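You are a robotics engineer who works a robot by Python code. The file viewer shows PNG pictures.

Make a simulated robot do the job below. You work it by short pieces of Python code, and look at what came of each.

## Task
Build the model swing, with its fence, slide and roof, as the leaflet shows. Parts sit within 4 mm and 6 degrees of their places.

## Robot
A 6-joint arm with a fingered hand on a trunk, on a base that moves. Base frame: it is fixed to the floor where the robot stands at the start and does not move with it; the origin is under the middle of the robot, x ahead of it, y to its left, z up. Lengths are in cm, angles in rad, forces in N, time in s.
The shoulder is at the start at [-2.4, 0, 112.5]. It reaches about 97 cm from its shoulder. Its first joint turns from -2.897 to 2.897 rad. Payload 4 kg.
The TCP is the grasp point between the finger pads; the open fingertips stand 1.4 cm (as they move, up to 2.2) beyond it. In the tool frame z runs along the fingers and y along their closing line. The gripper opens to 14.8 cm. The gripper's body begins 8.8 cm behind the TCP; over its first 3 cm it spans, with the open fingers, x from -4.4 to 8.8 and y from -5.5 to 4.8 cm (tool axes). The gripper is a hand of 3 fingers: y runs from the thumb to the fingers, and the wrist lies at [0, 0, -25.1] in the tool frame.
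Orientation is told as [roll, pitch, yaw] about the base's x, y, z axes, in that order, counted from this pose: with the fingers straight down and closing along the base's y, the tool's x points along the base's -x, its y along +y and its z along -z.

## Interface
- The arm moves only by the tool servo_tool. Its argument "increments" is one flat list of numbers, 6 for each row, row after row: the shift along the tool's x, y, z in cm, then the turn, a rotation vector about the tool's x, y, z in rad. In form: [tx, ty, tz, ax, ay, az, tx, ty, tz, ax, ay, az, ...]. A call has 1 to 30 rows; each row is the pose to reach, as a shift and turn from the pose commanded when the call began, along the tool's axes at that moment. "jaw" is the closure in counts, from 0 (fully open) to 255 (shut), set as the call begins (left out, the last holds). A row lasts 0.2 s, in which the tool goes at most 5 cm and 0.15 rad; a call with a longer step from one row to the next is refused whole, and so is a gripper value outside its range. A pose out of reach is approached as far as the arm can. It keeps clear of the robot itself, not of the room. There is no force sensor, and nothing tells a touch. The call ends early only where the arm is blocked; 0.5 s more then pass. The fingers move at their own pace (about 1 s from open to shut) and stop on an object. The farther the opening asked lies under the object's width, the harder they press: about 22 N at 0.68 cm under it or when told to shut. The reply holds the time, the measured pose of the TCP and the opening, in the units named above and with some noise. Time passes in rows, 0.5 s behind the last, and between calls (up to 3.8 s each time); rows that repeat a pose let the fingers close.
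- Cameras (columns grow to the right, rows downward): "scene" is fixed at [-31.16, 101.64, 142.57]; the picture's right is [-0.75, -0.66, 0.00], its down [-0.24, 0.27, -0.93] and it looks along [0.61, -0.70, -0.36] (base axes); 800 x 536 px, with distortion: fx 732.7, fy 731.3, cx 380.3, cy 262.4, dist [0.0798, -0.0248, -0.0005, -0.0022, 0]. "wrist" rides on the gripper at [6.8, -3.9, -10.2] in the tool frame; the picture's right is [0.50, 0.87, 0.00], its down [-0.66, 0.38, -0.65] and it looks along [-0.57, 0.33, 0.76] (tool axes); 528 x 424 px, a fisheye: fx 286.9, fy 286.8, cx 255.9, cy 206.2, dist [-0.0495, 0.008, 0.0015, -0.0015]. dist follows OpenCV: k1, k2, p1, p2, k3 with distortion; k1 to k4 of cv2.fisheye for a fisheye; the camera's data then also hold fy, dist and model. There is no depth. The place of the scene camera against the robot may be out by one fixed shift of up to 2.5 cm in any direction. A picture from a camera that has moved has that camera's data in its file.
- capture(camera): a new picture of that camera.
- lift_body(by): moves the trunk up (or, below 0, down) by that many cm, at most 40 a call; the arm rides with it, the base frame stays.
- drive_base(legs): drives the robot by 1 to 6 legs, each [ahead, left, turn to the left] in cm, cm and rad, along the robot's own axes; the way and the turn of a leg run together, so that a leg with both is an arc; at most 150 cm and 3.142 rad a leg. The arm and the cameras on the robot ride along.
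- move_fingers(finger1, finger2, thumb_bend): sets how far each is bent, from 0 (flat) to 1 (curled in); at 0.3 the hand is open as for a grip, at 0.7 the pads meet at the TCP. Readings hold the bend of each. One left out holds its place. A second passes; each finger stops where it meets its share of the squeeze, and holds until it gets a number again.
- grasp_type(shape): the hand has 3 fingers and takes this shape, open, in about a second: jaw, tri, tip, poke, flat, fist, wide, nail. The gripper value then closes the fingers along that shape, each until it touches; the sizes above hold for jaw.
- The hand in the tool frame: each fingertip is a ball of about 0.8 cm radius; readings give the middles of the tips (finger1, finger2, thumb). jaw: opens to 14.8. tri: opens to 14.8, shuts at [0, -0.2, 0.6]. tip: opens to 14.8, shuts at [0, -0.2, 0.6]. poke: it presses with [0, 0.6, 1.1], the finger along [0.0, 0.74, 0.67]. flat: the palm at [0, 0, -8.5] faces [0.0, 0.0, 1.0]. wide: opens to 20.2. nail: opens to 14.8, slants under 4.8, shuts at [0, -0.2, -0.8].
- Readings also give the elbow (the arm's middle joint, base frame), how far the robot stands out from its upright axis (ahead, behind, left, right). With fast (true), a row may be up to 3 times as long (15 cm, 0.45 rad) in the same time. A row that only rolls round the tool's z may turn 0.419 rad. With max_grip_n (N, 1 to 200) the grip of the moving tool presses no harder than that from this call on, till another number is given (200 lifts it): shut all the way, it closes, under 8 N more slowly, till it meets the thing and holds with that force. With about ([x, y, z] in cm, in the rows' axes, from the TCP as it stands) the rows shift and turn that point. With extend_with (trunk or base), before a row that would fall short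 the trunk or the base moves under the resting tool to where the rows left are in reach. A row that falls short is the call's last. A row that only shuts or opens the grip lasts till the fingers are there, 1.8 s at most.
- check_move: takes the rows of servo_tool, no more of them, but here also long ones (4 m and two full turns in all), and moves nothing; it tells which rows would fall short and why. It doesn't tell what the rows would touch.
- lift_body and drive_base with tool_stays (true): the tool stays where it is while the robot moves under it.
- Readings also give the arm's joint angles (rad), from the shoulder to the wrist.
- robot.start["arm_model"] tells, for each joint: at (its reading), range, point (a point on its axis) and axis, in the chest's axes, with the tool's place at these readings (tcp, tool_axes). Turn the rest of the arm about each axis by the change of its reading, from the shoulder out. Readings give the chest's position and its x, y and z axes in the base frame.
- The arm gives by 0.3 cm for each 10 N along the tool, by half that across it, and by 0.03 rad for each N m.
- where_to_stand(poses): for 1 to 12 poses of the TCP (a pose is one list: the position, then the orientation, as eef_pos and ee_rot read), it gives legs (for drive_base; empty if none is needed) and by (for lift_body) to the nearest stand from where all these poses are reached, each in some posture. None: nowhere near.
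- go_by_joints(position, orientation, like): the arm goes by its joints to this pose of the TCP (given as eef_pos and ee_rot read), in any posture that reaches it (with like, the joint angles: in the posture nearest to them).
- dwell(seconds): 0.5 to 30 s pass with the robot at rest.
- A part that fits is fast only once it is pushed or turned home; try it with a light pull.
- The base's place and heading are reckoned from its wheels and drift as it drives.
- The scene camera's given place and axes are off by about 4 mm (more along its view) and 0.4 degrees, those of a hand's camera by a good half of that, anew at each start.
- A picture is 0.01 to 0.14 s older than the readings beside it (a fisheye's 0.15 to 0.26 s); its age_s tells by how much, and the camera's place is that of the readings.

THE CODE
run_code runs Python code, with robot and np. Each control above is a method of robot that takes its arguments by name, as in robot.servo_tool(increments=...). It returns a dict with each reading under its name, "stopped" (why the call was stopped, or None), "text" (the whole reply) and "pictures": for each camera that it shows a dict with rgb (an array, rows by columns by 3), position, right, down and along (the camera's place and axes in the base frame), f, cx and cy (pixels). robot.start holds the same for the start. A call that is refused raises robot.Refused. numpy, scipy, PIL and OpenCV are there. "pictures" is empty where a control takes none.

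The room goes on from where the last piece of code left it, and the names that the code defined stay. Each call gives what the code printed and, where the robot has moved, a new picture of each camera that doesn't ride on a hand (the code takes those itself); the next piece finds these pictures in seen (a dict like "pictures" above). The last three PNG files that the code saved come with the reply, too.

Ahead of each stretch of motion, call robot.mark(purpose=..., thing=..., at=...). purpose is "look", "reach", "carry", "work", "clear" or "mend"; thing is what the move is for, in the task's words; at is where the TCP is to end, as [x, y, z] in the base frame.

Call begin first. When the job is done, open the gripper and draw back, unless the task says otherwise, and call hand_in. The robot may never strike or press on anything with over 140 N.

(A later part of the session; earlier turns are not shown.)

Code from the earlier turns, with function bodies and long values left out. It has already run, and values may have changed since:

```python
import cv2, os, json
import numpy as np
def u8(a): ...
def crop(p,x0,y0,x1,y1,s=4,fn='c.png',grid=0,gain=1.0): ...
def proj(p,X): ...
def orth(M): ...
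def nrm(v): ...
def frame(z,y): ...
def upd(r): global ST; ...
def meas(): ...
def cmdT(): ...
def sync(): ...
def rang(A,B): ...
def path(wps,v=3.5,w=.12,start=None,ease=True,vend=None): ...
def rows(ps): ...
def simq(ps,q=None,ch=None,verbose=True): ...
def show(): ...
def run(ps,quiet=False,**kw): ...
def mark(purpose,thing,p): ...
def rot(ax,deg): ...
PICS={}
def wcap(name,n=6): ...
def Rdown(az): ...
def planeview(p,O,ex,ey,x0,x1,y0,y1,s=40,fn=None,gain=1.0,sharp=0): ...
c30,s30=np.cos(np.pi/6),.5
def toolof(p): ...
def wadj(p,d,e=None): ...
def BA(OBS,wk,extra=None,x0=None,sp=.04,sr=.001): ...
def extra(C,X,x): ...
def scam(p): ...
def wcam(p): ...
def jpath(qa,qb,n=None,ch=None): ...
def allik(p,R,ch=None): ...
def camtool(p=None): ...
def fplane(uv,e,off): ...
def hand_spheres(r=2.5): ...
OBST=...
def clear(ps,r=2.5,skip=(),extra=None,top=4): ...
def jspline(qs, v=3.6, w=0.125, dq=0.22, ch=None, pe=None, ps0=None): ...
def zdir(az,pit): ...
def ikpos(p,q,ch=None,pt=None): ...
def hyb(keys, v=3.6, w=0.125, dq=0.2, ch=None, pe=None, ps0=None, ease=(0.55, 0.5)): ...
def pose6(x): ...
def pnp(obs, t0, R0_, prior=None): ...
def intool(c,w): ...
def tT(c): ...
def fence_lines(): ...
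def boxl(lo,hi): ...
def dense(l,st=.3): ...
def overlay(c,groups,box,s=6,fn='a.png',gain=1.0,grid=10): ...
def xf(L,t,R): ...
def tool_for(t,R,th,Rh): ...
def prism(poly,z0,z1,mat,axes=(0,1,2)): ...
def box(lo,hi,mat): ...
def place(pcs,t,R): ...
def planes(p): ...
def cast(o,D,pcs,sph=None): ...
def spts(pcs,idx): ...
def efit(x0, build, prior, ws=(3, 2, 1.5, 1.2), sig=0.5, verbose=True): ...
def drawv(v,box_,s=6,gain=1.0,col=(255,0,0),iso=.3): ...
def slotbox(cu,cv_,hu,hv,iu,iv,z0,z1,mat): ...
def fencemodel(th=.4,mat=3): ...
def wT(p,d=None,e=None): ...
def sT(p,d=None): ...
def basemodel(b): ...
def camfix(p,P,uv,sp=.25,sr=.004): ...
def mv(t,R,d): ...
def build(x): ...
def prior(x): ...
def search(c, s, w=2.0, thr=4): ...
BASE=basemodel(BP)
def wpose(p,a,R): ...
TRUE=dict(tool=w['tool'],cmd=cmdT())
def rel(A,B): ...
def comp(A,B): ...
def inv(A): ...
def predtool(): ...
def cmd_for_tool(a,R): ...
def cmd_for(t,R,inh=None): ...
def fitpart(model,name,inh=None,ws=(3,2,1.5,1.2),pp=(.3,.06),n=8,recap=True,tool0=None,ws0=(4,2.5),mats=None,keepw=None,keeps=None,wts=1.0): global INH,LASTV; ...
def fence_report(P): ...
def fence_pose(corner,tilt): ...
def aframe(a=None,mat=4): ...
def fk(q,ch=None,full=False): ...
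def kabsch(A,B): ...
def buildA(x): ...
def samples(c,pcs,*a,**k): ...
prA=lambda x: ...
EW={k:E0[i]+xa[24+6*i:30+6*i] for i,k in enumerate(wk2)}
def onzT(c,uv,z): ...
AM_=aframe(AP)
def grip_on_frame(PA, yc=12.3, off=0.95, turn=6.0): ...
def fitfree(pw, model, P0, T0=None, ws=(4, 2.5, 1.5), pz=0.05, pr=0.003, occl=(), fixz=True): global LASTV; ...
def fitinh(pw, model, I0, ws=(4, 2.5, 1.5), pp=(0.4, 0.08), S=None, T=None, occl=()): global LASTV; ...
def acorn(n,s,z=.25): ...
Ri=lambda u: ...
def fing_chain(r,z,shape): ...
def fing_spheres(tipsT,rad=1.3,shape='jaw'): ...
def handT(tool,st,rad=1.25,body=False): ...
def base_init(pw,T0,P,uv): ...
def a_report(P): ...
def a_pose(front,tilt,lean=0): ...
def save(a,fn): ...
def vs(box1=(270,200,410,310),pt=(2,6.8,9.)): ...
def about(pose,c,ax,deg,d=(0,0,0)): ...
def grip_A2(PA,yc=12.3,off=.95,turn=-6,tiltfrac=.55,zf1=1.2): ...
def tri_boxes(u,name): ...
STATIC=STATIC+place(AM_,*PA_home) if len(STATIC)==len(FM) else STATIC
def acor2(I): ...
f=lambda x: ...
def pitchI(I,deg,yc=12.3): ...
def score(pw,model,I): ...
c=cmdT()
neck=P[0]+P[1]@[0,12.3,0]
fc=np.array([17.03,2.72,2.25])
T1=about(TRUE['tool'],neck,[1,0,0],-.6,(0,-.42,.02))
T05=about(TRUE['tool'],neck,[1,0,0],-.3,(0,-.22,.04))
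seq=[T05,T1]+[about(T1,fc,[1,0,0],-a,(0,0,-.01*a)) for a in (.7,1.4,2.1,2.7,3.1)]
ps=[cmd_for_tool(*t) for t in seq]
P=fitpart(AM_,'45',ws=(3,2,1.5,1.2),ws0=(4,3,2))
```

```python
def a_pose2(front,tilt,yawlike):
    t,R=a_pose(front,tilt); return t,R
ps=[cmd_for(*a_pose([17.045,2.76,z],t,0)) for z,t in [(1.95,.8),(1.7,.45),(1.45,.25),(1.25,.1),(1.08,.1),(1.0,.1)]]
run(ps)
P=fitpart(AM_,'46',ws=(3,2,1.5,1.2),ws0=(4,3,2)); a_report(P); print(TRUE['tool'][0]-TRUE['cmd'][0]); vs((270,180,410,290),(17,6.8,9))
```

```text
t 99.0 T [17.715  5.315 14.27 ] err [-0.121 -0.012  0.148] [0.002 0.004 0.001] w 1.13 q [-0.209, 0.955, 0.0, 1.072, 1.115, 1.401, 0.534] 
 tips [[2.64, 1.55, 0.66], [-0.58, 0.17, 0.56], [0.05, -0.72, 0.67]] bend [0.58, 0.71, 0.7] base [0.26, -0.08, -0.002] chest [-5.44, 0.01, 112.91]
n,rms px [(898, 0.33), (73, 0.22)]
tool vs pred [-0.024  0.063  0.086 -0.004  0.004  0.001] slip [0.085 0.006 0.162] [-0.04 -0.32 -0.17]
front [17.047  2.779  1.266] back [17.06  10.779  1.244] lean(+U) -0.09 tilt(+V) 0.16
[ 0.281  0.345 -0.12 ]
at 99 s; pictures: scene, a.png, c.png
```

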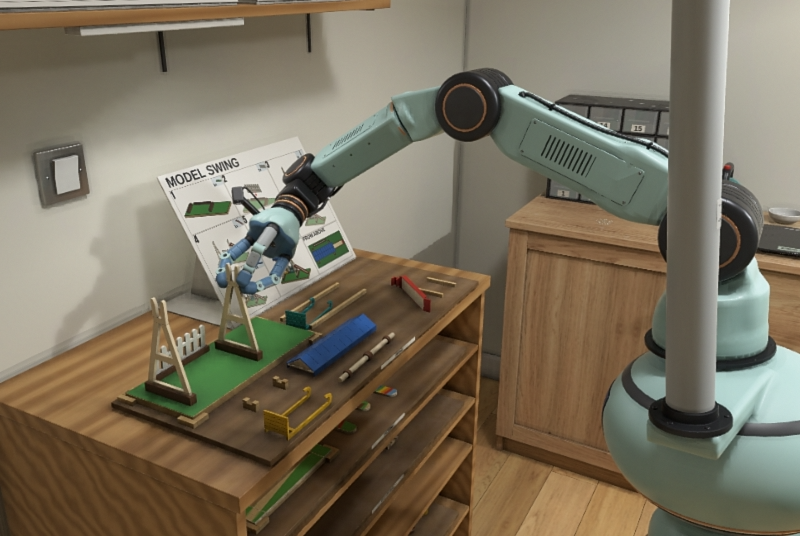

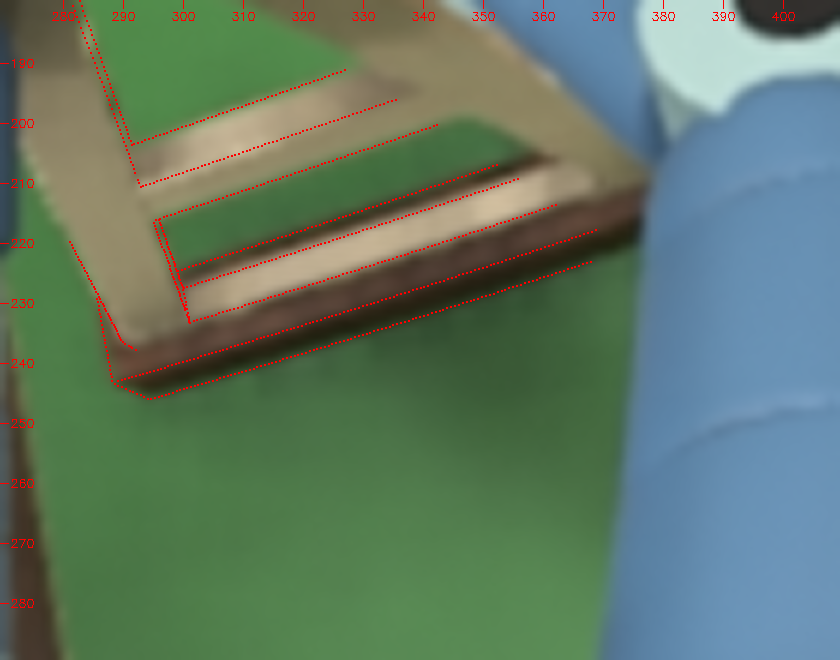

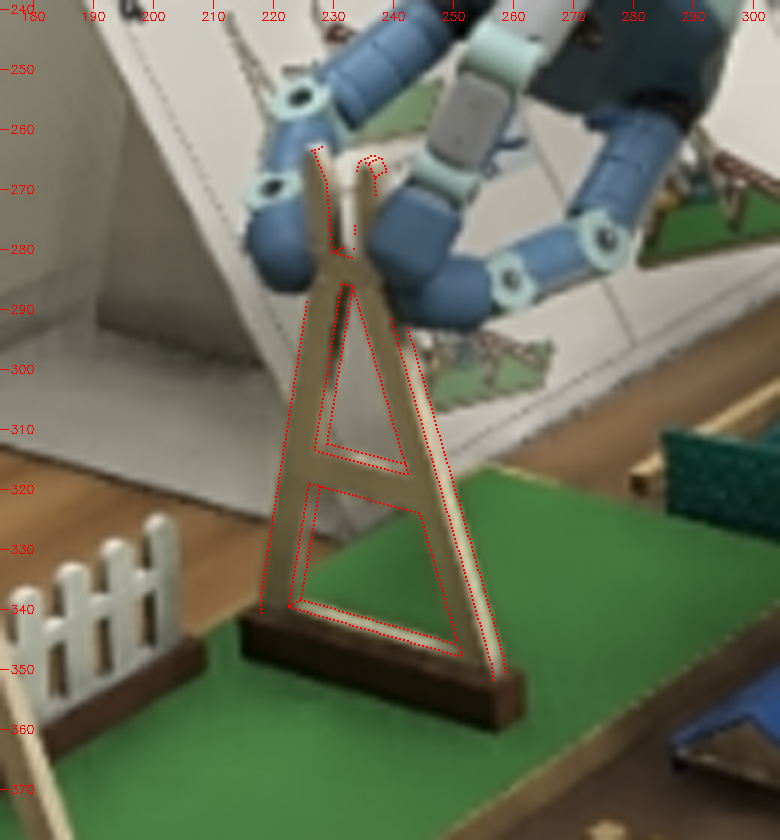

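```python
PB_home=P
print(EW.keys() if isinstance(EW,dict) else EW)
def around(c,pts,m=12):
    u=proj(c,np.array(pts,float)); H,W=c['rgb'].shape[:2]
    return int(max(0,u[:,0].min()-m)),int(max(0,u[:,1].min()-m)),int(min(W,u[:,0].max()+m)),int(min(H,u[:,1].max()+m))
SP=[[49,-12.3,0],[49,-12.3,2.5],[57.6,-2.4,2.5],[55.5,.5,0],[55.5,.5,2.5],[48.5,-10,0]]
def tile(ims,W=1500):
    rows_=[];cur=[];w=0
    for a in ims:
        if w+a.shape[1]>W and cur: rows_.append(cur);cur=[];w=0
        cur.append(a);w+=a.shape[1]+4
    rows_.append(cur); out=[]
    for r in rows_:
        h=max(a.shape[0] for a in r); o=np.zeros((h+4,W,3),np.uint8); x=0
        for a in r: o[:a.shape[0],x:x+a.shape[1]]=a[:,:W-x]; x+=a.shape[1]+4
        out.append(o)
    return np.vstack(out)
ims=[]
for k in ['w1','w2','w3','w4','w21','w25','w37','w40','w41']:
    c=wT(PICS[k]); b=around(c,SP); print(k,c['position'].round(1),b)
    if b[2]-b[0]>10 and b[3]-b[1]>10: ims.append(crop(c,*b,4,None,20,1.2))
save(tile(ims[:4]),'a.png'); save(tile(ims[4:]),'b.png')
```

```text
dict_keys(['w0', 'w1', 'w2', 'w3', 'w4'])
w1 [ 25.7 -10.9  24.1] (0, 0, 56, 62)
w2 [52.   0.8 18.5] (132, 0, 330, -37)
w3 [61.3 -7.1 17.2] (311, 0, 480, 153)
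w4 [56.9  6.9 13.8] (0, 0, 132, 85)
w21 [ 40.1 -17.   18.4] (148, 112, 210, 286)
w25 [ 40.6 -16.5  10.6] (131, 179, 229, 363)
w37 [63.3  4.  15.9] (388, 32, 528, 134)
w40 [62.9  4.4 15.4] (395, 27, 528, 133)
w41 [61.6  3.6 19.7] (356, 0, 528, 95)
at 99 s; pictures: a.png, b.png
```

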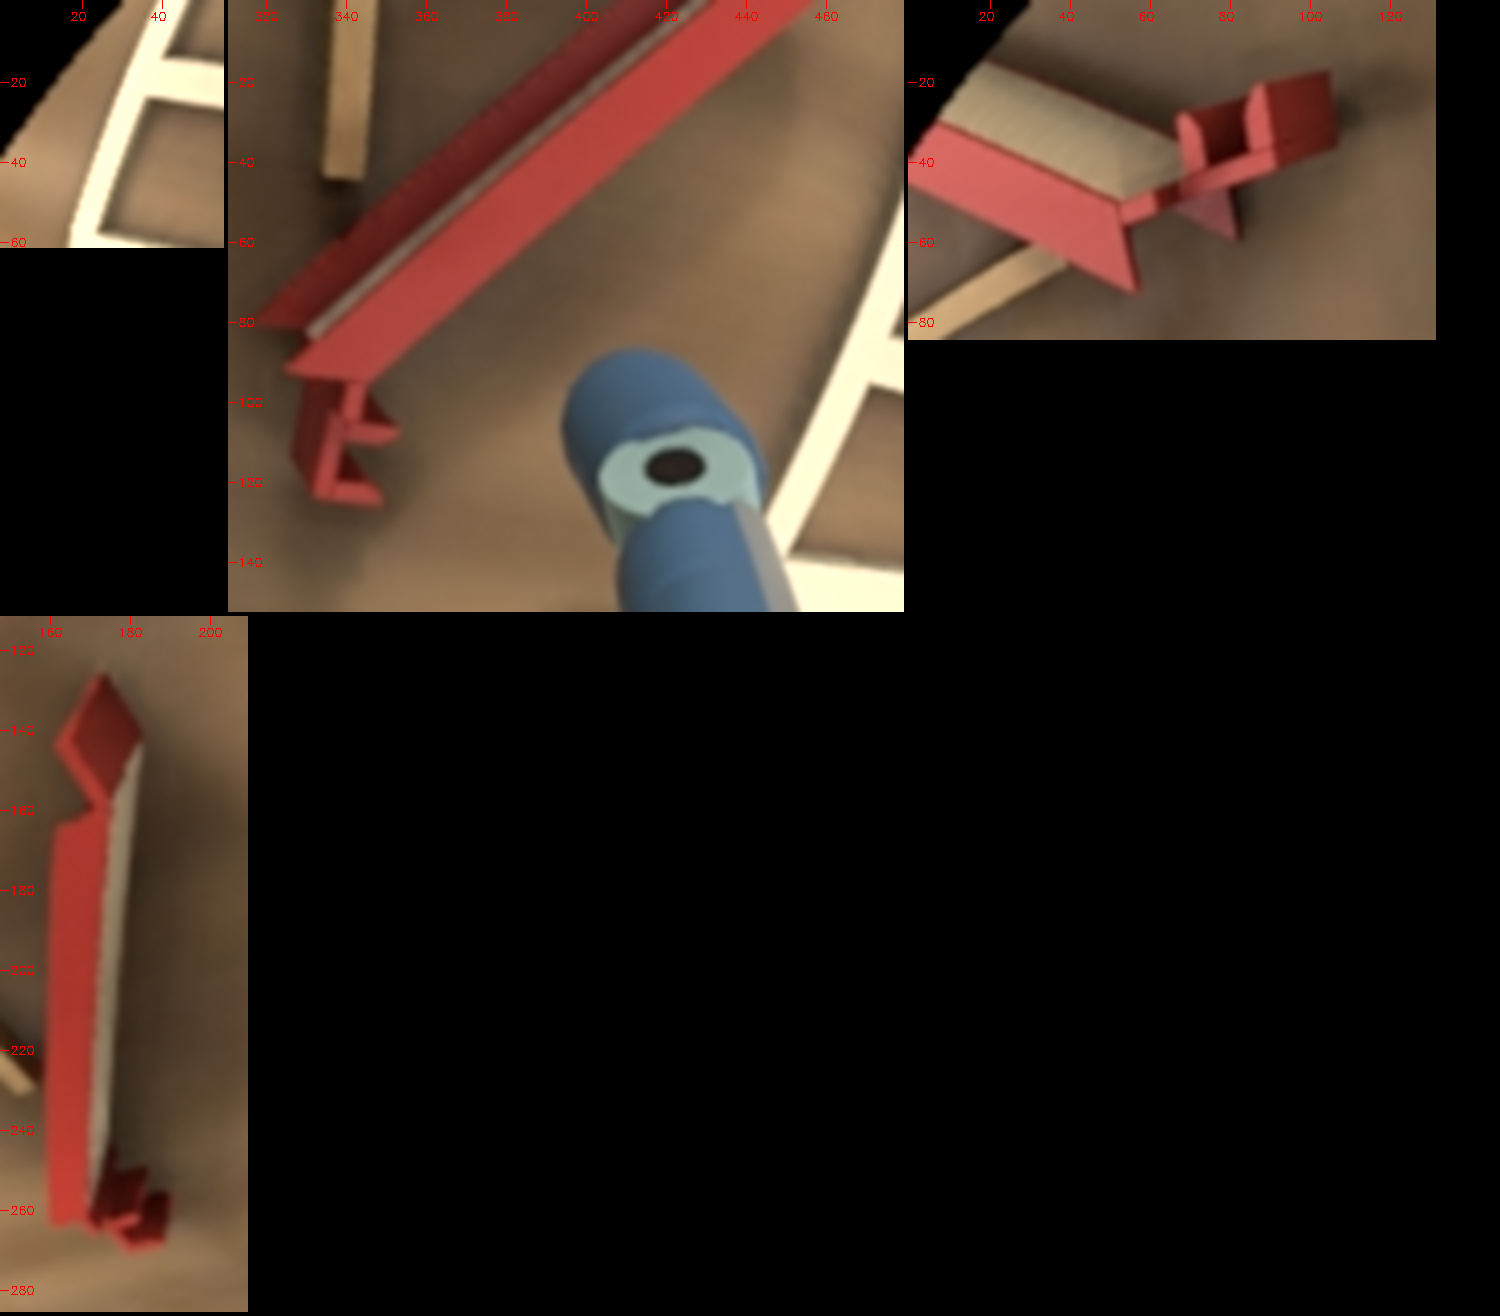

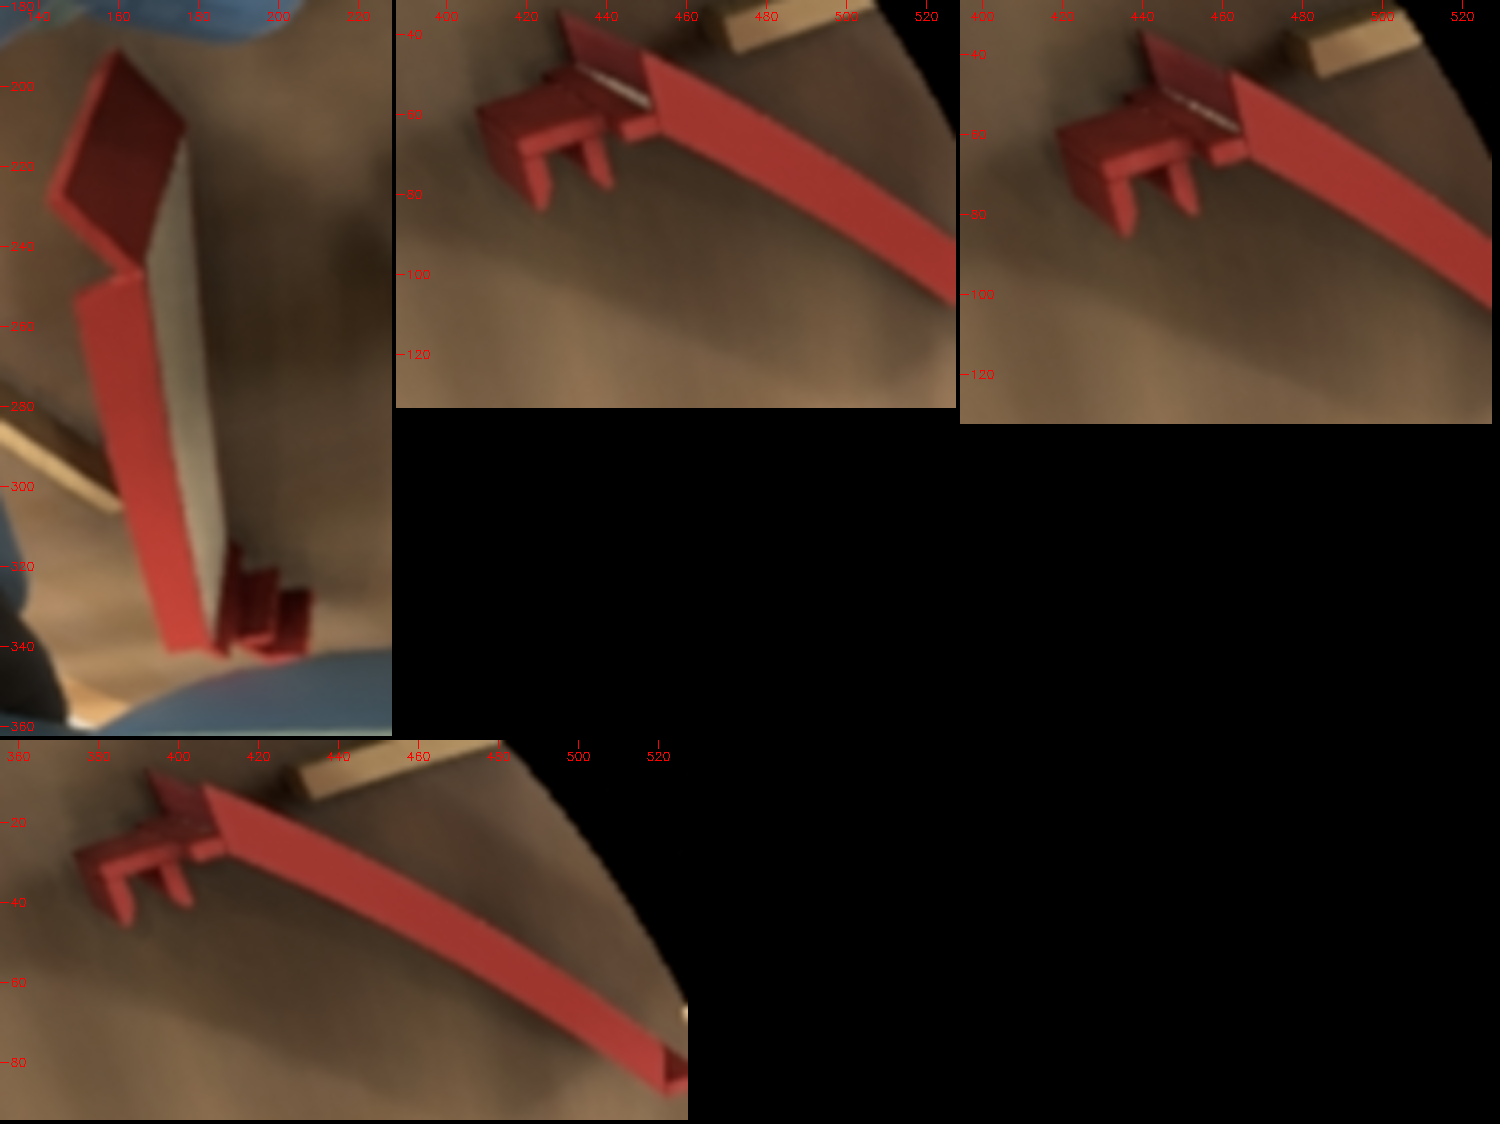

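```python
print({k:np.round(v,3) for k,v in EW.items()})
def camT(k):
    return wT(PICS[k],e=EW.get(k))
def orthoT(c,u0,u1,v0,v1,z,s=40,grid=1,gain=1.2):
    us=np.arange(u0,u1,1/s); vs_=np.arange(v1,v0,-1/s); U,V=np.meshgrid(us,vs_); m=proj(c,np.stack([U,V,np.full_like(U,z)],-1)).astype(np.float32)
    a=np.ascontiguousarray(u8(gain*cv2.remap(np.float32(c['rgb']),m[...,0],m[...,1],cv2.INTER_CUBIC)))
    for u in np.arange(np.ceil(u0/grid)*grid,u1,grid):
        X=int(round((u-u0)*s)); cv2.putText(a,'%g'%u,(X-8,12),0,.4,(255,255,0),1)
        for v in np.arange(np.ceil(v0/grid)*grid,v1,grid): cv2.circle(a,(X,int(round((v1-v)*s))),1,(255,255,0),-1)
    for v in np.arange(np.ceil(v0/grid)*grid,v1,grid): cv2.putText(a,'%g'%v,(2,int(round((v1-v)*s))+4),0,.4,(255,255,0),1)
    return a
save(tile([orthoT(camT(k),46.5,59,-14,1.5,2.45,39) for k in ['w3','w4','w21','w25','w37','w41']]),'a.png')
# leaflet, step 4
save(crop(PICS['s37'],200,225,275,280,12,None,0),'b.png')
```

```text
{'w0': array([ 0.009,  0.042, -0.031, -0.001,  0.001,  0.001]), 'w1': array([-0.003,  0.1  , -0.12 , -0.001,  0.003,  0.002]), 'w2': array([-0.054,  0.065, -0.095, -0.001, -0.001,  0.001]), 'w3': array([ 0.088, -0.052, -0.006, -0.   , -0.003, -0.002]), 'w4': array([ 0.011, -0.056, -0.038, -0.   ,  0.001,  0.002])}
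at 99 s; pictures: a.png, b.png
```

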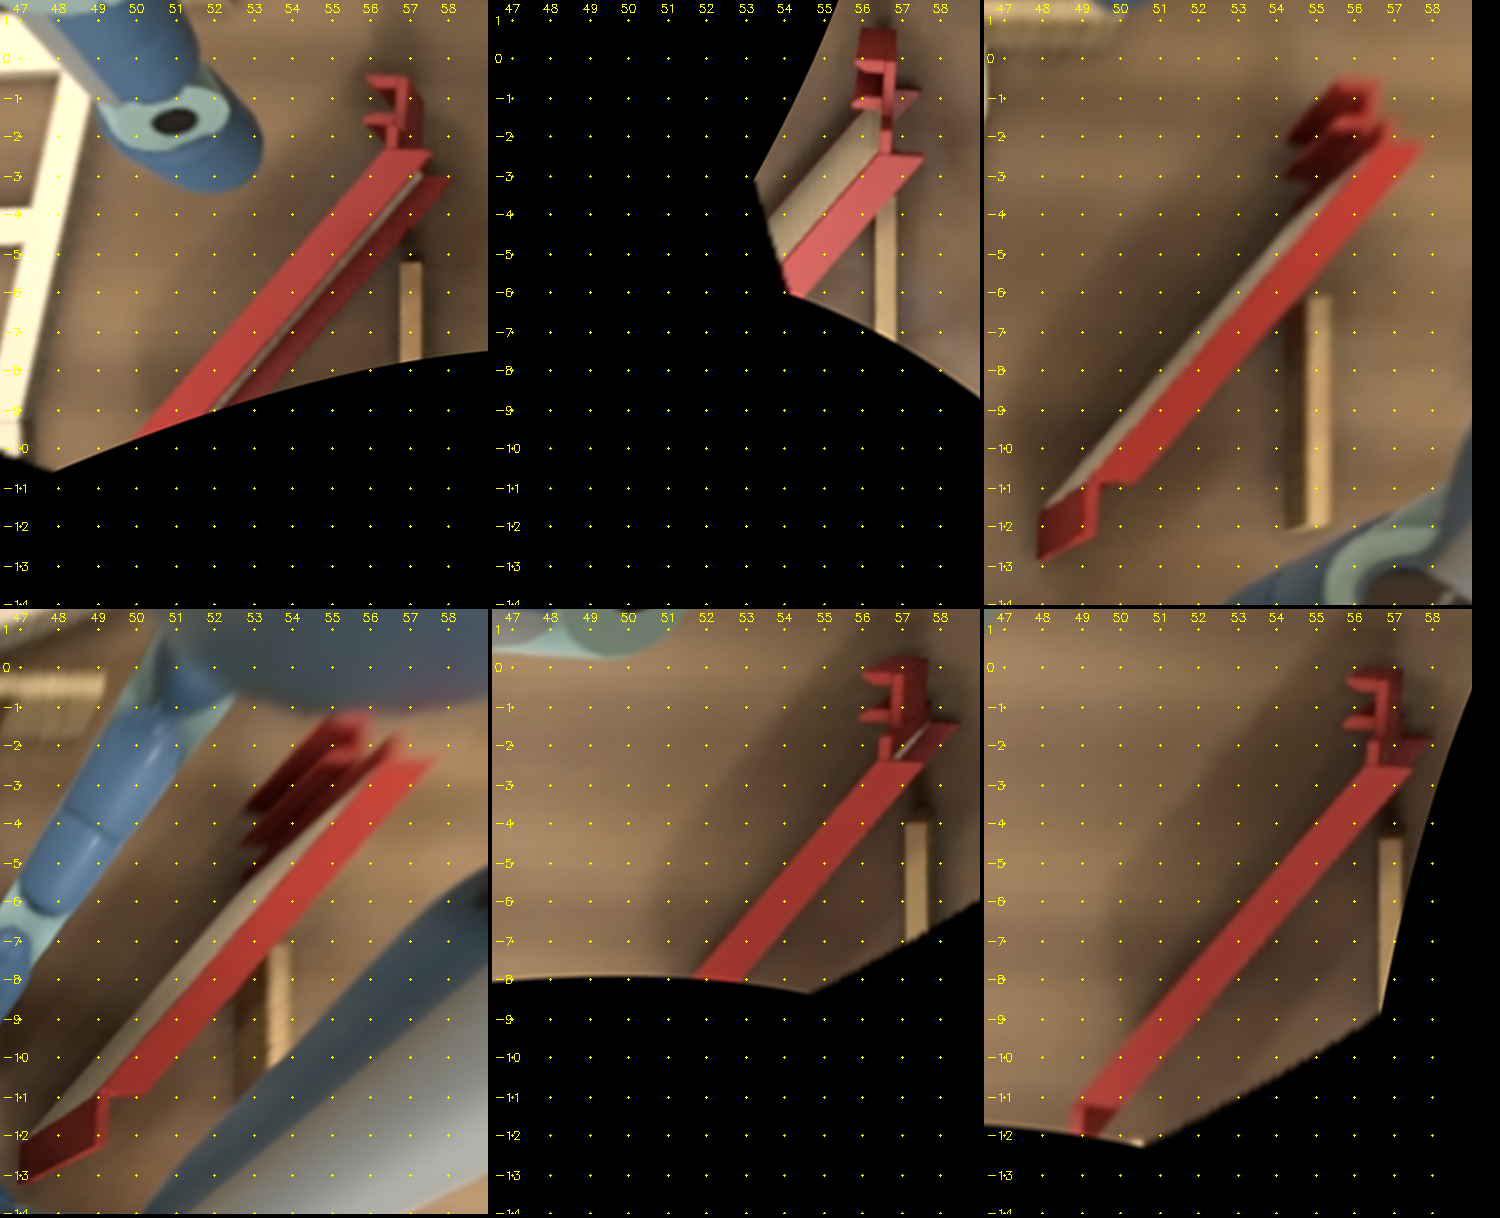

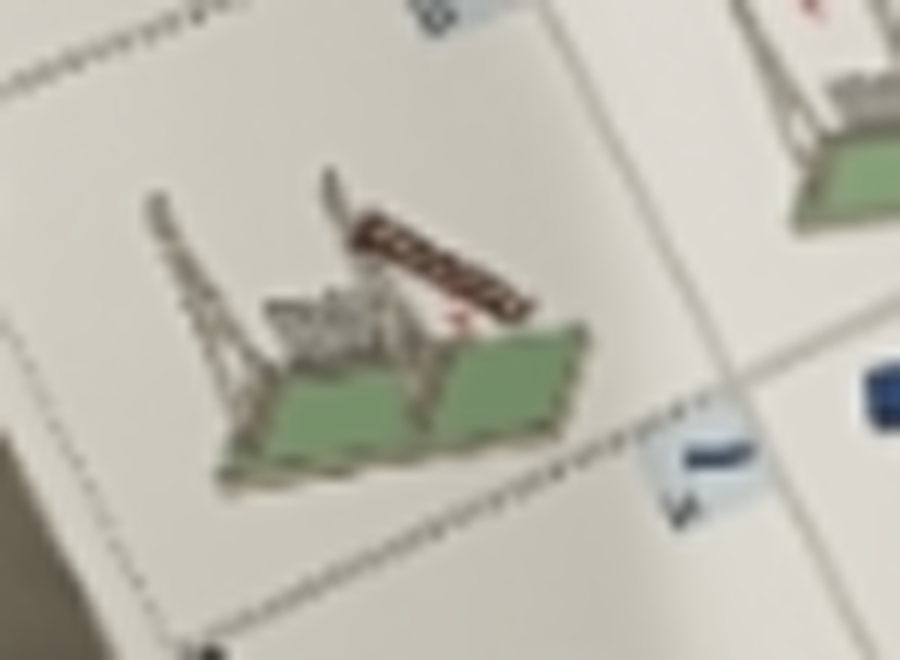

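```python
SN=['W','tw','x1','x2','yb1','hw','yb2','xf','tf','g','tl','dl','th','Wh','xl','xh','yl']
SP0=np.array([2.45,.15,1.45,10.3,-.1,1.15,-6.8,11.55,.3,.35,.3,.75,.3,1.65,.75,.8,.2])
def slide_model(p):
    W,tw,x1,x2,yb1,hw,yb2,xf,tf,g,tl,dl,th,Wh,xl,xh,yl=p; h=W/2; k=Wh/2
    wall=[[x1,yb1],[x2,yb2],[x2,yb2+hw],[x1,yb1+hw]]
    M=[prism(wall,h-tw,h,6),prism(wall,-h,-h+tw,6),prism([[x1,yb1],[x2,yb2],[x2,yb2+tf],[x1,yb1+tf]],-h+tw,h-tw,7),
       box([x2,yb2,-h],[xf,yb2+tf,h],6),box([xl,yb1,-h],[x1,yl,h],6),box([-g-tl,0,-k],[xh,th,k],6)]
    for s in (-1,1):
        pl=[[s*g,0],[s*g,-dl+.25],[s*(g+.18),-dl],[s*(g+tl),-dl],[s*(g+tl),0]]
        M.append(prism(pl[::-s],-k,k,6))
    return M
def slide_pose(x,W): 
    R=rot([0,0,1],x[2])@np.array([[0,1,0],[-1,0,0],[0,0,1.]]); return np.array([x[0],x[1],W/2]),R
KS=['w3','w4','w21','w25','w37','w41','w23']
def camE(k,e):
    c=camT(k); return wpose(PICS[k],*mv(*c['tool'],e))
c_=camT('w3'); print(np.abs(camE('w3',np.zeros(6))['position']-c_['position']).max())
def bld(x):
    F=place(slide_model(x[3:20]),*slide_pose(x,x[3])); V=[]
    for i,k in enumerate(KS):
        c=camE(k,x[20+6*i:26+6*i]); V.append(dict(cam=c,pcs=F,sph=handT(c['tool'],PICS[k]['st'],1.3,False),iso=1.0,keep=lambda uv:(np.hypot(uv[:,0]-256,uv[:,1]-206)<298)&(uv[:,1]<342)&(uv.min(1)>3)&(uv[:,0]<524)))
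    V.append(dict(cam=sT(PICS['s37']),pcs=F,iso=1.0,ws=.6,wt=.5)); return V
X0=np.r_[56.55,-.93,-3,SP0,np.zeros(6*len(KS))]
pr=lambda x:np.r_[(x[3:20]-SP0)/.25,(x[20:].reshape(-1,6)/[.1,.1,.1,.003,.003,.003]).ravel()]
import time; t_=time.time()
XS,sd=efit(X0,bld,pr,ws=(4,3,2,1.5,1.2)); print(time.time()-t_)
print(XS[:3]); print({n:(round(v,3),round(s,3)) for n,v,s in zip(SN,XS[3:20],sd[3:20])}); print(XS[20:].reshape(-1,6).round(3))
VV=bld(XS); save(tile([drawv(v,around(v['cam'],SP),4,1.2,(0,255,255)) for v in VV[:4]]),'a.png'); save(tile([drawv(v,around(v['cam'],SP),5,1.2,(0,255,255)) for v in VV[4:6]+VV[7:]]),'b.png')
```

```text
1.7763568394002505e-15
n,rms px [(408, 0.21), (181, 0.19), (581, 0.25), (511, 0.21), (412, 0.2), (288, 0.25), (627, 0.29), (181, 0.14)]
26.631669282913208
[56.519 -0.931 -3.477]
{'W': (np.float64(2.505), np.float64(0.017)), 'tw': (np.float64(0.034), np.float64(0.013)), 'x1': (np.float64(1.389), np.float64(0.012)), 'x2': (np.float64(10.433), np.float64(0.05)), 'yb1': (np.float64(-0.012), np.float64(0.016)), 'hw': (np.float64(1.237), np.float64(0.009)), 'yb2': (np.float64(-6.919), np.float64(0.076)), 'xf': (np.float64(11.804), np.float64(0.055)), 'tf': (np.float64(0.305), np.float64(0.009)), 'g': (np.float64(0.332), np.float64(0.008)), 'tl': (np.float64(0.319), np.float64(0.011)), 'dl': (np.float64(0.786), np.float64(0.014)), 'th': (np.float64(0.291), np.float64(0.014)), 'Wh': (np.float64(1.559), np.float64(0.021)), 'xl': (np.float64(0.851), np.float64(0.025)), 'xh': (np.float64(0.786), np.float64(0.035)), 'yl': (np.float64(0.271), np.float64(0.017))}
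[[-0.007  0.006 -0.058  0.001 -0.001  0.003]
 [-0.001  0.025 -0.017 -0.001  0.     0.001]
 [-0.066 -0.039 -0.099 -0.002 -0.     0.   ]
 [-0.036 -0.054  0.085  0.003  0.001  0.001]
 [ 0.029 -0.013 -0.033 -0.002 -0.002 -0.005]
 [ 0.066  0.074 -0.089  0.003 -0.     0.   ]
 [-0.033  0.103 -0.02   0.     0.001  0.002]]
at 99 s; pictures: a.png, b.png
```

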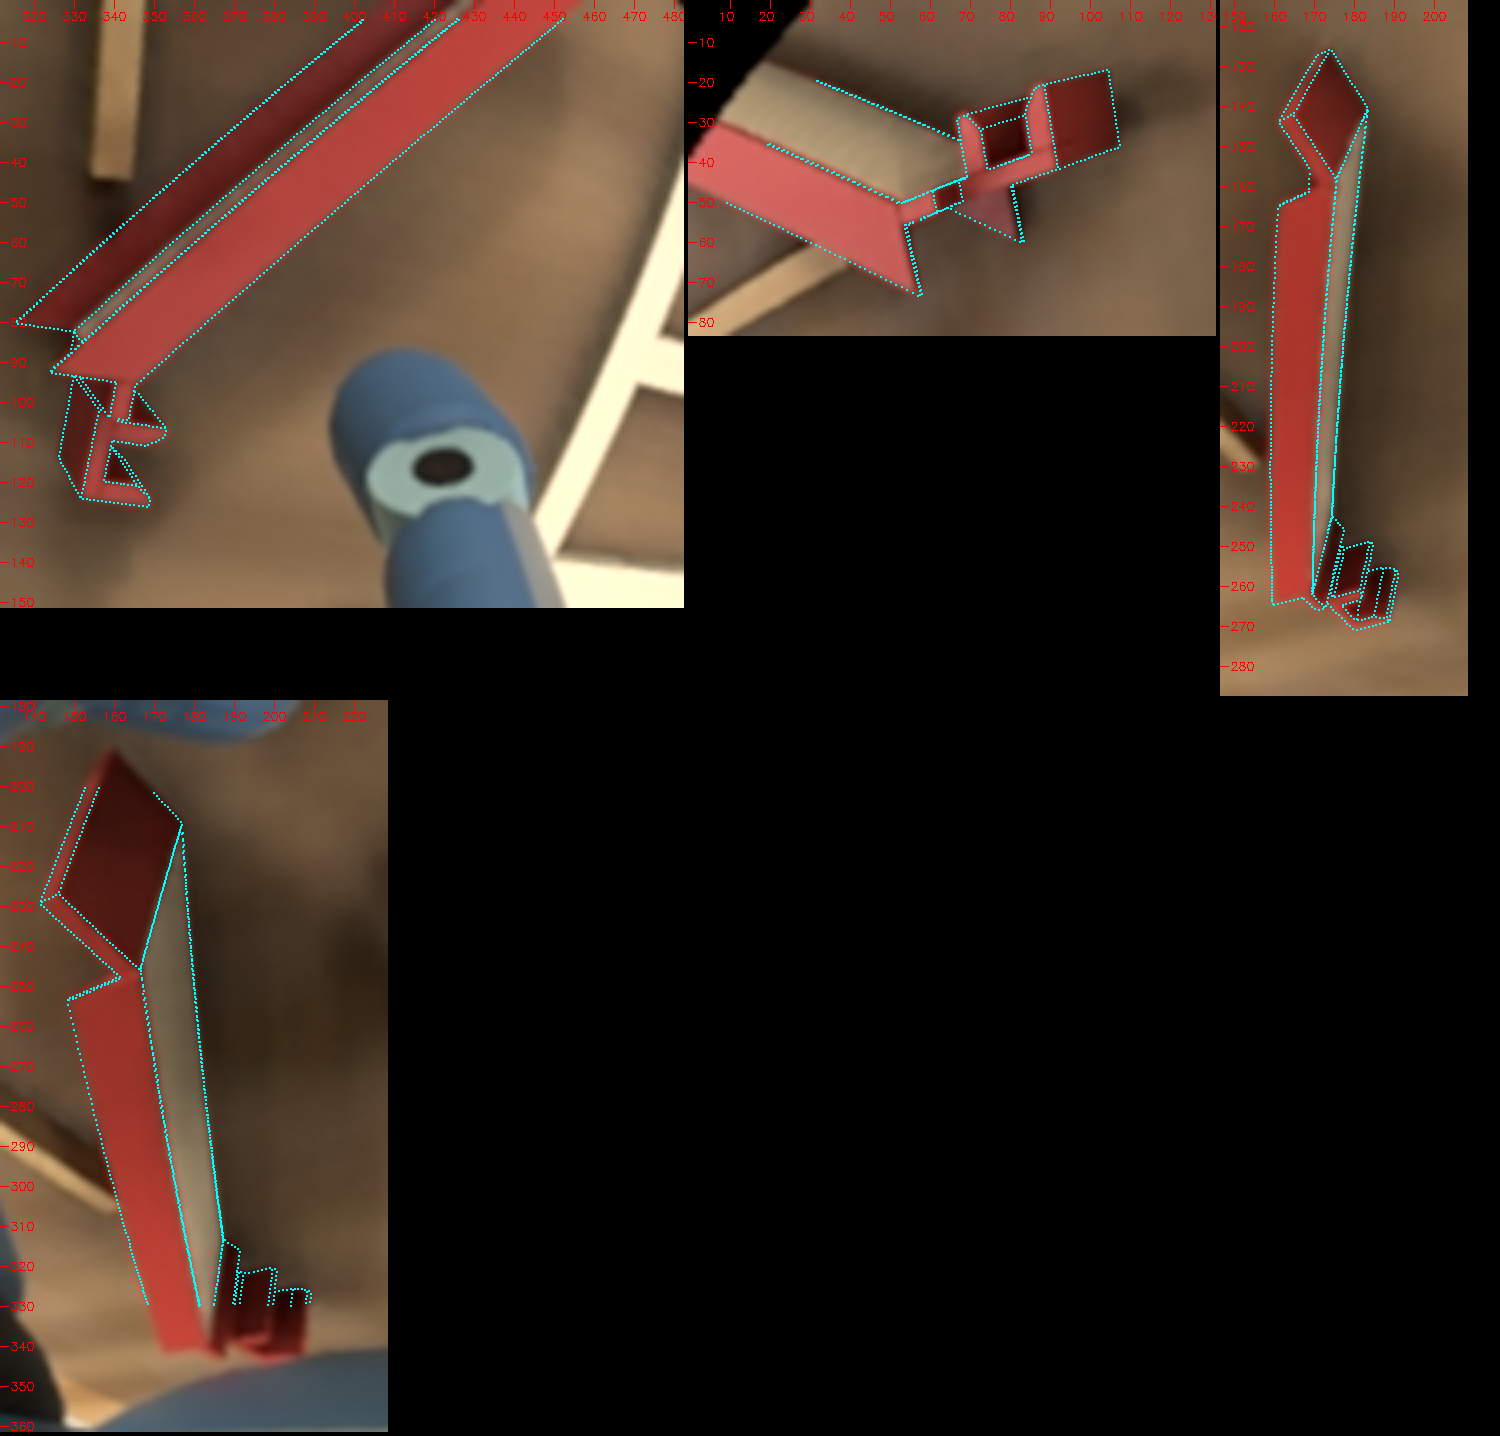

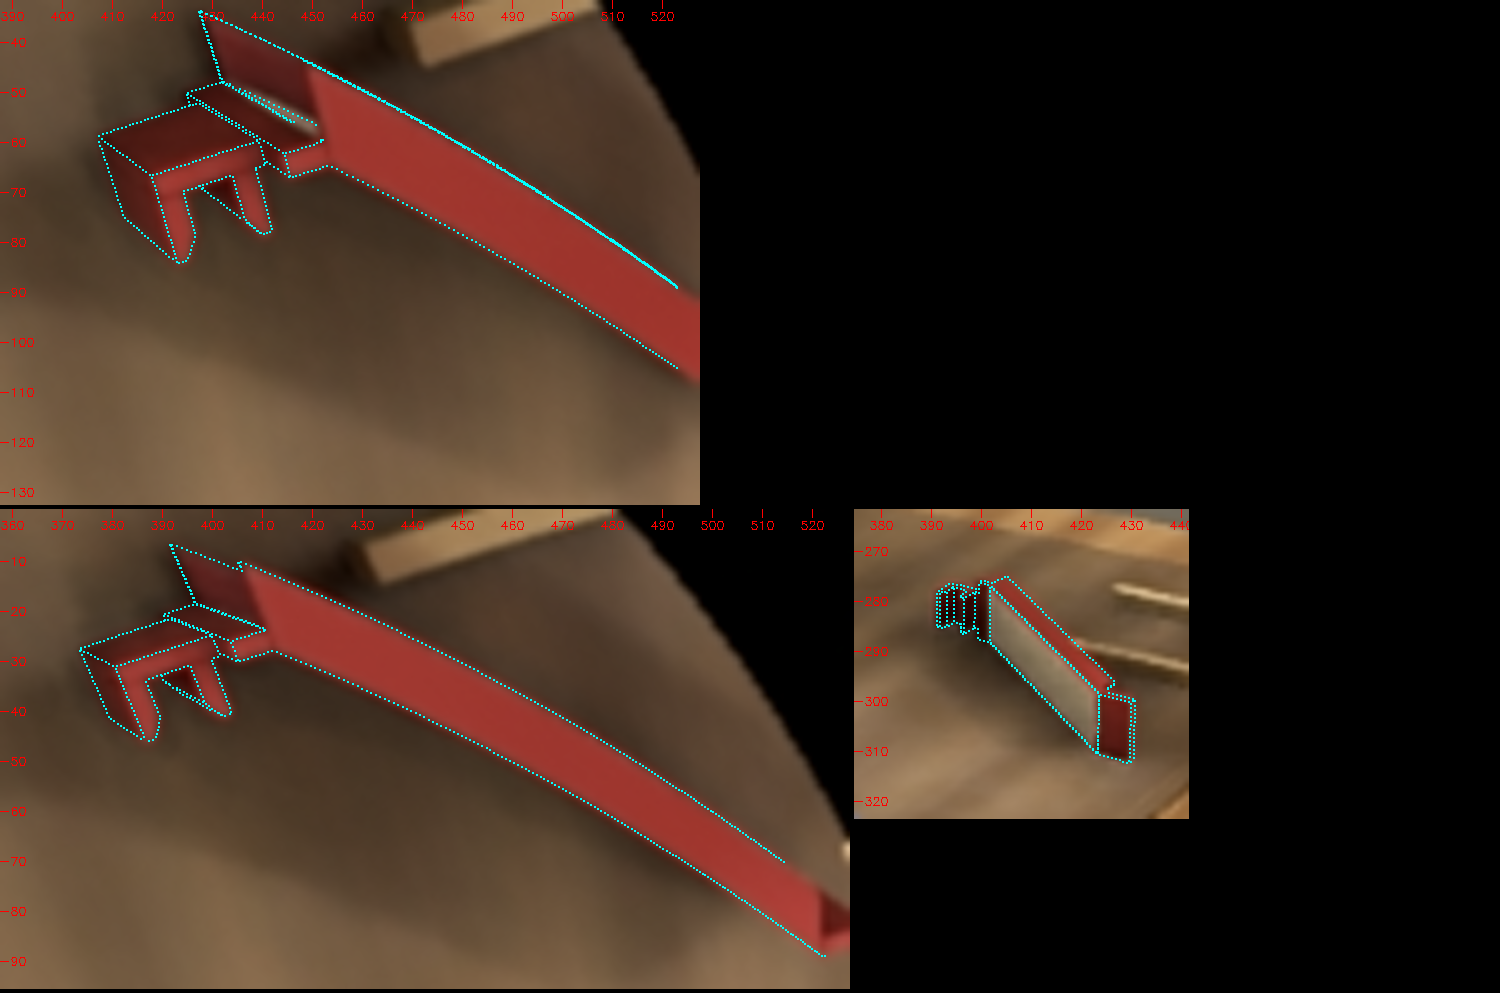

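```python
SLP=XS[3:20].copy(); SLP[1]=.08; SM=slide_model(SLP); PS=slide_pose(XS,SLP[0])
RS=np.array([[1,0,0],[0,0,-1],[0,1,0.]])   # slide axes when placed
from scipy.spatial import ConvexHull
def hulls(pcs): return [ConvexHull(p['V']).equations for p in pcs]
def sdist(pts,pcs):
    # exact-ish distance of points to convex pieces (by dense surface samples near, half-spaces inside)
    out=np.full(len(pts),1e3)
    for p in pcs:
        if 'H' not in p or p.get('Hk')!=id(p['V']):
            h=ConvexHull(p['V']); p['H']=h.equations; p['Hk']=id(p['V']); p['S']=p['V'][h.simplices]
        d=pts@p['H'][:,:3].T+p['H'][:,3]; m=d.max(1)
        near=(m>0)&(m<np.minimum(out,6))
        if near.any():
            Q=pts[near]; best=np.full(len(Q),1e3)
            for i,j in p['E']:
                a,b=p['V'][i],p['V'][j]; L=(b-a)@(b-a)
                t=np.clip((Q-a)@(b-a)/max(L,1e-12),0,1); best=np.minimum(best,np.linalg.norm(Q-a-t[:,None]*(b-a),axis=1))
            k=d[near].argmax(1); foot=Q-p['H'][k,:3]*m[near,None]; ins=(foot@p['H'][:,:3].T+p['H'][:,3]).max(1)<1e-6
            m[near]=np.where(ins,m[near],best)
        out=np.minimum(out,m)
    return out
def hand_model(rs=(.8,.8,1.5),shape='jaw',zt=.6):
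    S=[];lab=[]
    for n,e,r in zip(('f1','f2','th'),([c30,.5],[-c30,.5],[0,-1]),rs):
        ch=fing_chain(r,zt,shape)
        for j,(a,b) in enumerate(zip(ch,ch[1:])):
            for u in np.linspace(0,1,6)[1:]:
                q=a+(b-a)*u; S.append([q[0]*e[0],q[0]*e[1],q[1],1.0 if j<2 else .9]); lab.append(n+'.%d'%j)
        for z in (-9,-10.3,-11.8): S.append([3.3*e[0],3.3*e[1],z,1.4 if z==-9 else 1.9]); lab.append(n+'.b')
    for s,l in zip([[0,0,-12,4.2],[0,0,-15,3.6],[0,0,-18,3.6],[0,0,-21,4.2],[0,0,-25.1,5.8],[7.4,-4.3,-10.9,2.1],[5.5,-3.2,-13,1.0],[7.4,-4.3,-13,1.5]],['body']*4+['wrist','cam','cam','cam']): S.append(s); lab.append(l)
    return np.array(S),lab
WORLD=dict(mat=[box([-1.6,-14.65,-1],[68,14.3,0],0)],table=[box([-8,-14.8,-90],[74.3,35,-.96],0)],base=BASE,fence=STATIC[:9],frA=STATIC[9:16],frB=place(AM_,*PB_home),roof=[box([18,-7.6,0],[37.8,-1.5,3.5],0)],beam=[box([18.5,-12.3,0],[36.7,-10.3,1.6],0)],
   yellow=[box(*OBST['yellow'],0),box(*OBST['yseat'],0)],teal=[box(*OBST['teal'],0),box(*OBST['tseat'],0)],blocks=[box(*OBST['blocks'],0)],rails=[box(*OBST['rail1'],0),box(*OBST['rail2'],0),box([32.3,2.7,0],[51.2,3.3,.8],0),box([32.3,9.1,0],[51.2,9.7,.8],0)],
   leaflet=[prism([[16,0],[30.8,25.6],[31.5,25.2],[31.5,0]],27.5,69.5,0,axes=(1,2,0))],shelf=[box(*OBST['shelf'],0)])
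def clr(poses,hm,skip=(),top=4,extra=None,world=None):
    S,lab=hm
    if extra is not None: S=np.vstack([S,extra]); lab=lab+['part']*len(extra)
    if isinstance(poses,tuple): poses=[poses]
    C=np.vstack([S[:,:3]@R.T+p for p,R in poses]); rr=np.tile(S[:,3],len(poses)); out=[]
    for k,pcs in (world or WORLD).items():
        if k in skip: continue
        d=sdist(C,pcs)-rr; j=d.argmin(); out.append((round(float(d[j]),2),k,lab[j%len(S)],int(j//len(S))))
    return sorted(out)[:top]
W_,tw_,x1_,x2_,yb1_,hw_,yb2_=SLP[:7]
dn=nrm([x2_-x1_,yb2_-yb1_,0]); nn=np.array([-dn[1],dn[0],0])
def slide_tool(xs,al,be,a,h):
    # tool pose in the slide's frame: tips' centre at xs on the ramp, a from the underside, h above the lower wall
    R=np.c_[-dn,nn,np.cross(-dn,nn)]; assert R[2,2]<0
    back=nrm(np.array([0,0,1.])-dn*np.tan(np.radians(al))+nn*np.tan(np.radians(be))); R=frame(-back,nn)
    c=np.array([x1_,yb1_,0])+dn*(xs-x1_)/dn[0]+nn*a+[0,0,h-W_/2]
    return c-R[:,2]*.6,R
def s_pose(org,roll=0,pitch=0): return np.array(org,float),rot([0,1,0],pitch)@rot([1,0,0],-roll)@RS
for xs in (4.5,5.2,5.9):
  for al,be,roll in [(10,5,0),(10,5,10),(10,18,0),(10,18,6),(15,18,0)]:
    Tl=comp(s_pose([17.05,6.78,8.02],roll),slide_tool(xs,al,be,.65,1.65))
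    print(xs,al,be,roll,clr(Tl,hand_model((2.8,2.8,2.8)),top=3))
```

```text
4.5 10 5 0 [(-0.31, 'roof', 'th.0', 0), (-0.12, 'base', 'th.1', 0), (0.37, 'frB', 'th.1', 0)]
4.5 10 5 10 [(0.42, 'roof', 'th.0', 0), (0.71, 'base', 'th.1', 0), (0.74, 'frB', 'th.1', 0)]
4.5 10 18 0 [(0.38, 'roof', 'th.0', 0), (1.08, 'base', 'th.1', 0), (1.13, 'frB', 'th.1', 0)]
4.5 10 18 6 [(0.7, 'roof', 'th.0', 0), (1.27, 'frB', 'th.1', 0), (1.5, 'base', 'th.1', 0)]
4.5 15 18 0 [(0.71, 'roof', 'th.0', 0), (0.84, 'frB', 'th.1', 0), (0.99, 'base', 'th.1', 0)]
5.2 10 5 0 [(-0.84, 'roof', 'th.0', 0), (-0.07, 'base', 'th.0', 0), (0.99, 'frB', 'th.1', 0)]
5.2 10 5 10 [(0.01, 'roof', 'th.0', 0), (0.96, 'base', 'th.0', 0), (1.38, 'frB', 'th.1', 0)]
5.2 10 18 0 [(0.06, 'roof', 'th.0', 0), (1.04, 'base', 'th.0', 0), (1.76, 'frB', 'th.1', 0)]
5.2 10 18 6 [(0.32, 'roof', 'th.0', 0), (1.62, 'base', 'th.1', 0), (1.92, 'frB', 'th.1', 0)]
5.2 15 18 0 [(0.38, 'roof', 'th.0', 0), (1.15, 'base', 'th.1', 0), (1.46, 'frB', 'th.1', 0)]
5.9 10 5 0 [(-1.02, 'roof', 'th.b', 0), (-0.61, 'base', 'th.0', 0), (0.56, 'mat', 'th.0', 0)]
5.9 10 5 10 [(-0.53, 'roof', 'th.0', 0), (0.44, 'base', 'th.0', 0), (1.61, 'mat', 'th.0', 0)]
5.9 10 18 0 [(-0.44, 'roof', 'th.0', 0), (0.51, 'base', 'th.0', 0), (1.59, 'teal', 'f2.0', 0)]
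5.9 10 18 6 [(-0.14, 'roof', 'th.0', 0), (1.09, 'base', 'th.1', 0), (1.94, 'teal', 'f2.1', 0)]
5.9 15 18 0 [(-0.05, 'roof', 'th.0', 0), (0.79, 'base', 'th.0', 0), (1.96, 'mat', 'th.0', 0)]
at 99 s; pictures: none, as the robot has not moved
```

```python
for k in PICS:
    if k[0]=='w':
        c=camT(k); u=proj(c,np.array([[19,-4.5,2],[28,-4.5,2],[37,-4.5,2],[28,-11.4,1],[8,-11.5,1],[36,6,1]],float)); ok=(u[:,0]>0)&(u[:,0]<528)&(u[:,1]>0)&(u[:,1]<345)
        print(k,c['position'].round(0),ok.astype(int),end=' | ')
save(tile([cv2.resize(u8(PICS[k]['rgb']),None,fx=1.4,fy=1.4,interpolation=cv2.INTER_CUBIC) for k in ['w0','w1','w2','w14']]),'a.png')
save(crop(PICS['s37'],230,285,410,450,7,None,10),'b.png')
```

```text
w0 [ 27. -33.  44.] [1 1 1 1 1 1] | w1 [ 26. -11.  24.] [1 1 1 0 1 1] | w2 [52.  1. 18.] [0 0 0 0 0 1] | w3 [61. -7. 17.] [0 0 0 0 0 1] | w4 [57.  7. 14.] [0 0 0 0 0 0] | w5 [58.  4. 12.] [0 0 0 0 0 0] | w6 [59.  2. 12.] [0 0 0 0 0 0] | w7 [59. -9. 12.] [0 0 0 0 0 0] | w8 [ 59. -14.  12.] [0 0 0 0 0 0] | w9 [ 49. -21.  -1.] [0 1 0 0 0 0] | w10 [ 59. -11.  16.] [0 0 0 0 0 0] | w11 [ 59. -12.  12.] [0 0 0 0 0 0] | w12 [ 59. -13.  12.] [0 0 0 0 0 0] | w13 [ 59. -13.  13.] [0 0 0 0 0 0] | w14 [ 49. -21.  -1.] [0 1 0 0 0 0] | w15 [ 52. -19.  -2.] [0 1 1 0 0 0] | w16 [16.  9. 21.] [0 0 0 0 1 0] | w17 [16.  8. 20.] [0 0 0 0 0 0] | w18 [15.  8. 19.] [0 0 0 0 0 0] | w19 [17.  8. 17.] [0 0 0 0 0 0] | w20 [17.  8. 17.] [0 0 0 0 0 0] | w21 [ 40. -17.  18.] [0 1 1 1 0 1] | w22 [ 40. -17.  13.] [0 1 1 1 0 1] | w22b [ 40. -17.  13.] [0 1 1 1 0 1] | w23 [ 40. -17.  12.] [0 0 1 1 0 1] | w24 [ 40. -17.  12.] [0 0 1 1 0 1] | w25 [ 41. -17.  11.] [0 0 1 0 0 1] | w26 [ 41. -17.  11.] [0 0 1 0 0 1] | w27 [ 41. -17.  14.] [0 1 1 1 0 1] | w28 [ 41. -17.  14.] [0 1 1 1 0 1] | w29 [11.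  9. 25.] [0 0 0 0 0 0] | w30 [11.  8. 24.] [0 0 0 0 0 0] | w31 [11.  8. 24.] [0 0 0 0 0 0] | w32 [10.  8. 24.] [0 0 0 0 0 0] | w33 [10.  8. 24.] [0 0 0 0 0 0] | w34 [11.  9. 24.] [0 0 0 0 0 0] | w35 [10.  9. 23.] [0 0 0 0 0 0] | w36 [11.  9. 22.] [0 0 0 0 0 0] | w37 [63.  4. 16.] [1 1 1 1 1 1] | w38 [63.  5. 12.] [1 1 1 0 1 1] | w39 [63.  5. 12.] [1 1 1 0 1 1] | w40 [63.  4. 15.] [1 1 1 1 1 1] | w41 [62.  4. 20.] [1 1 1 1 1 1] | w42 [24.  9. 28.] [1 0 0 0 1 0] | w43 [24.  9. 27.] [1 0 0 0 1 0] | w44 [24.  9. 26.] [1 0 0 0 1 0] | w45 [24. 10. 26.] [1 0 0 0 1 0] | w46 [24. 10. 25.] [1 0 0 0 1 0] |
at 99 s; pictures: a.png, b.png
```

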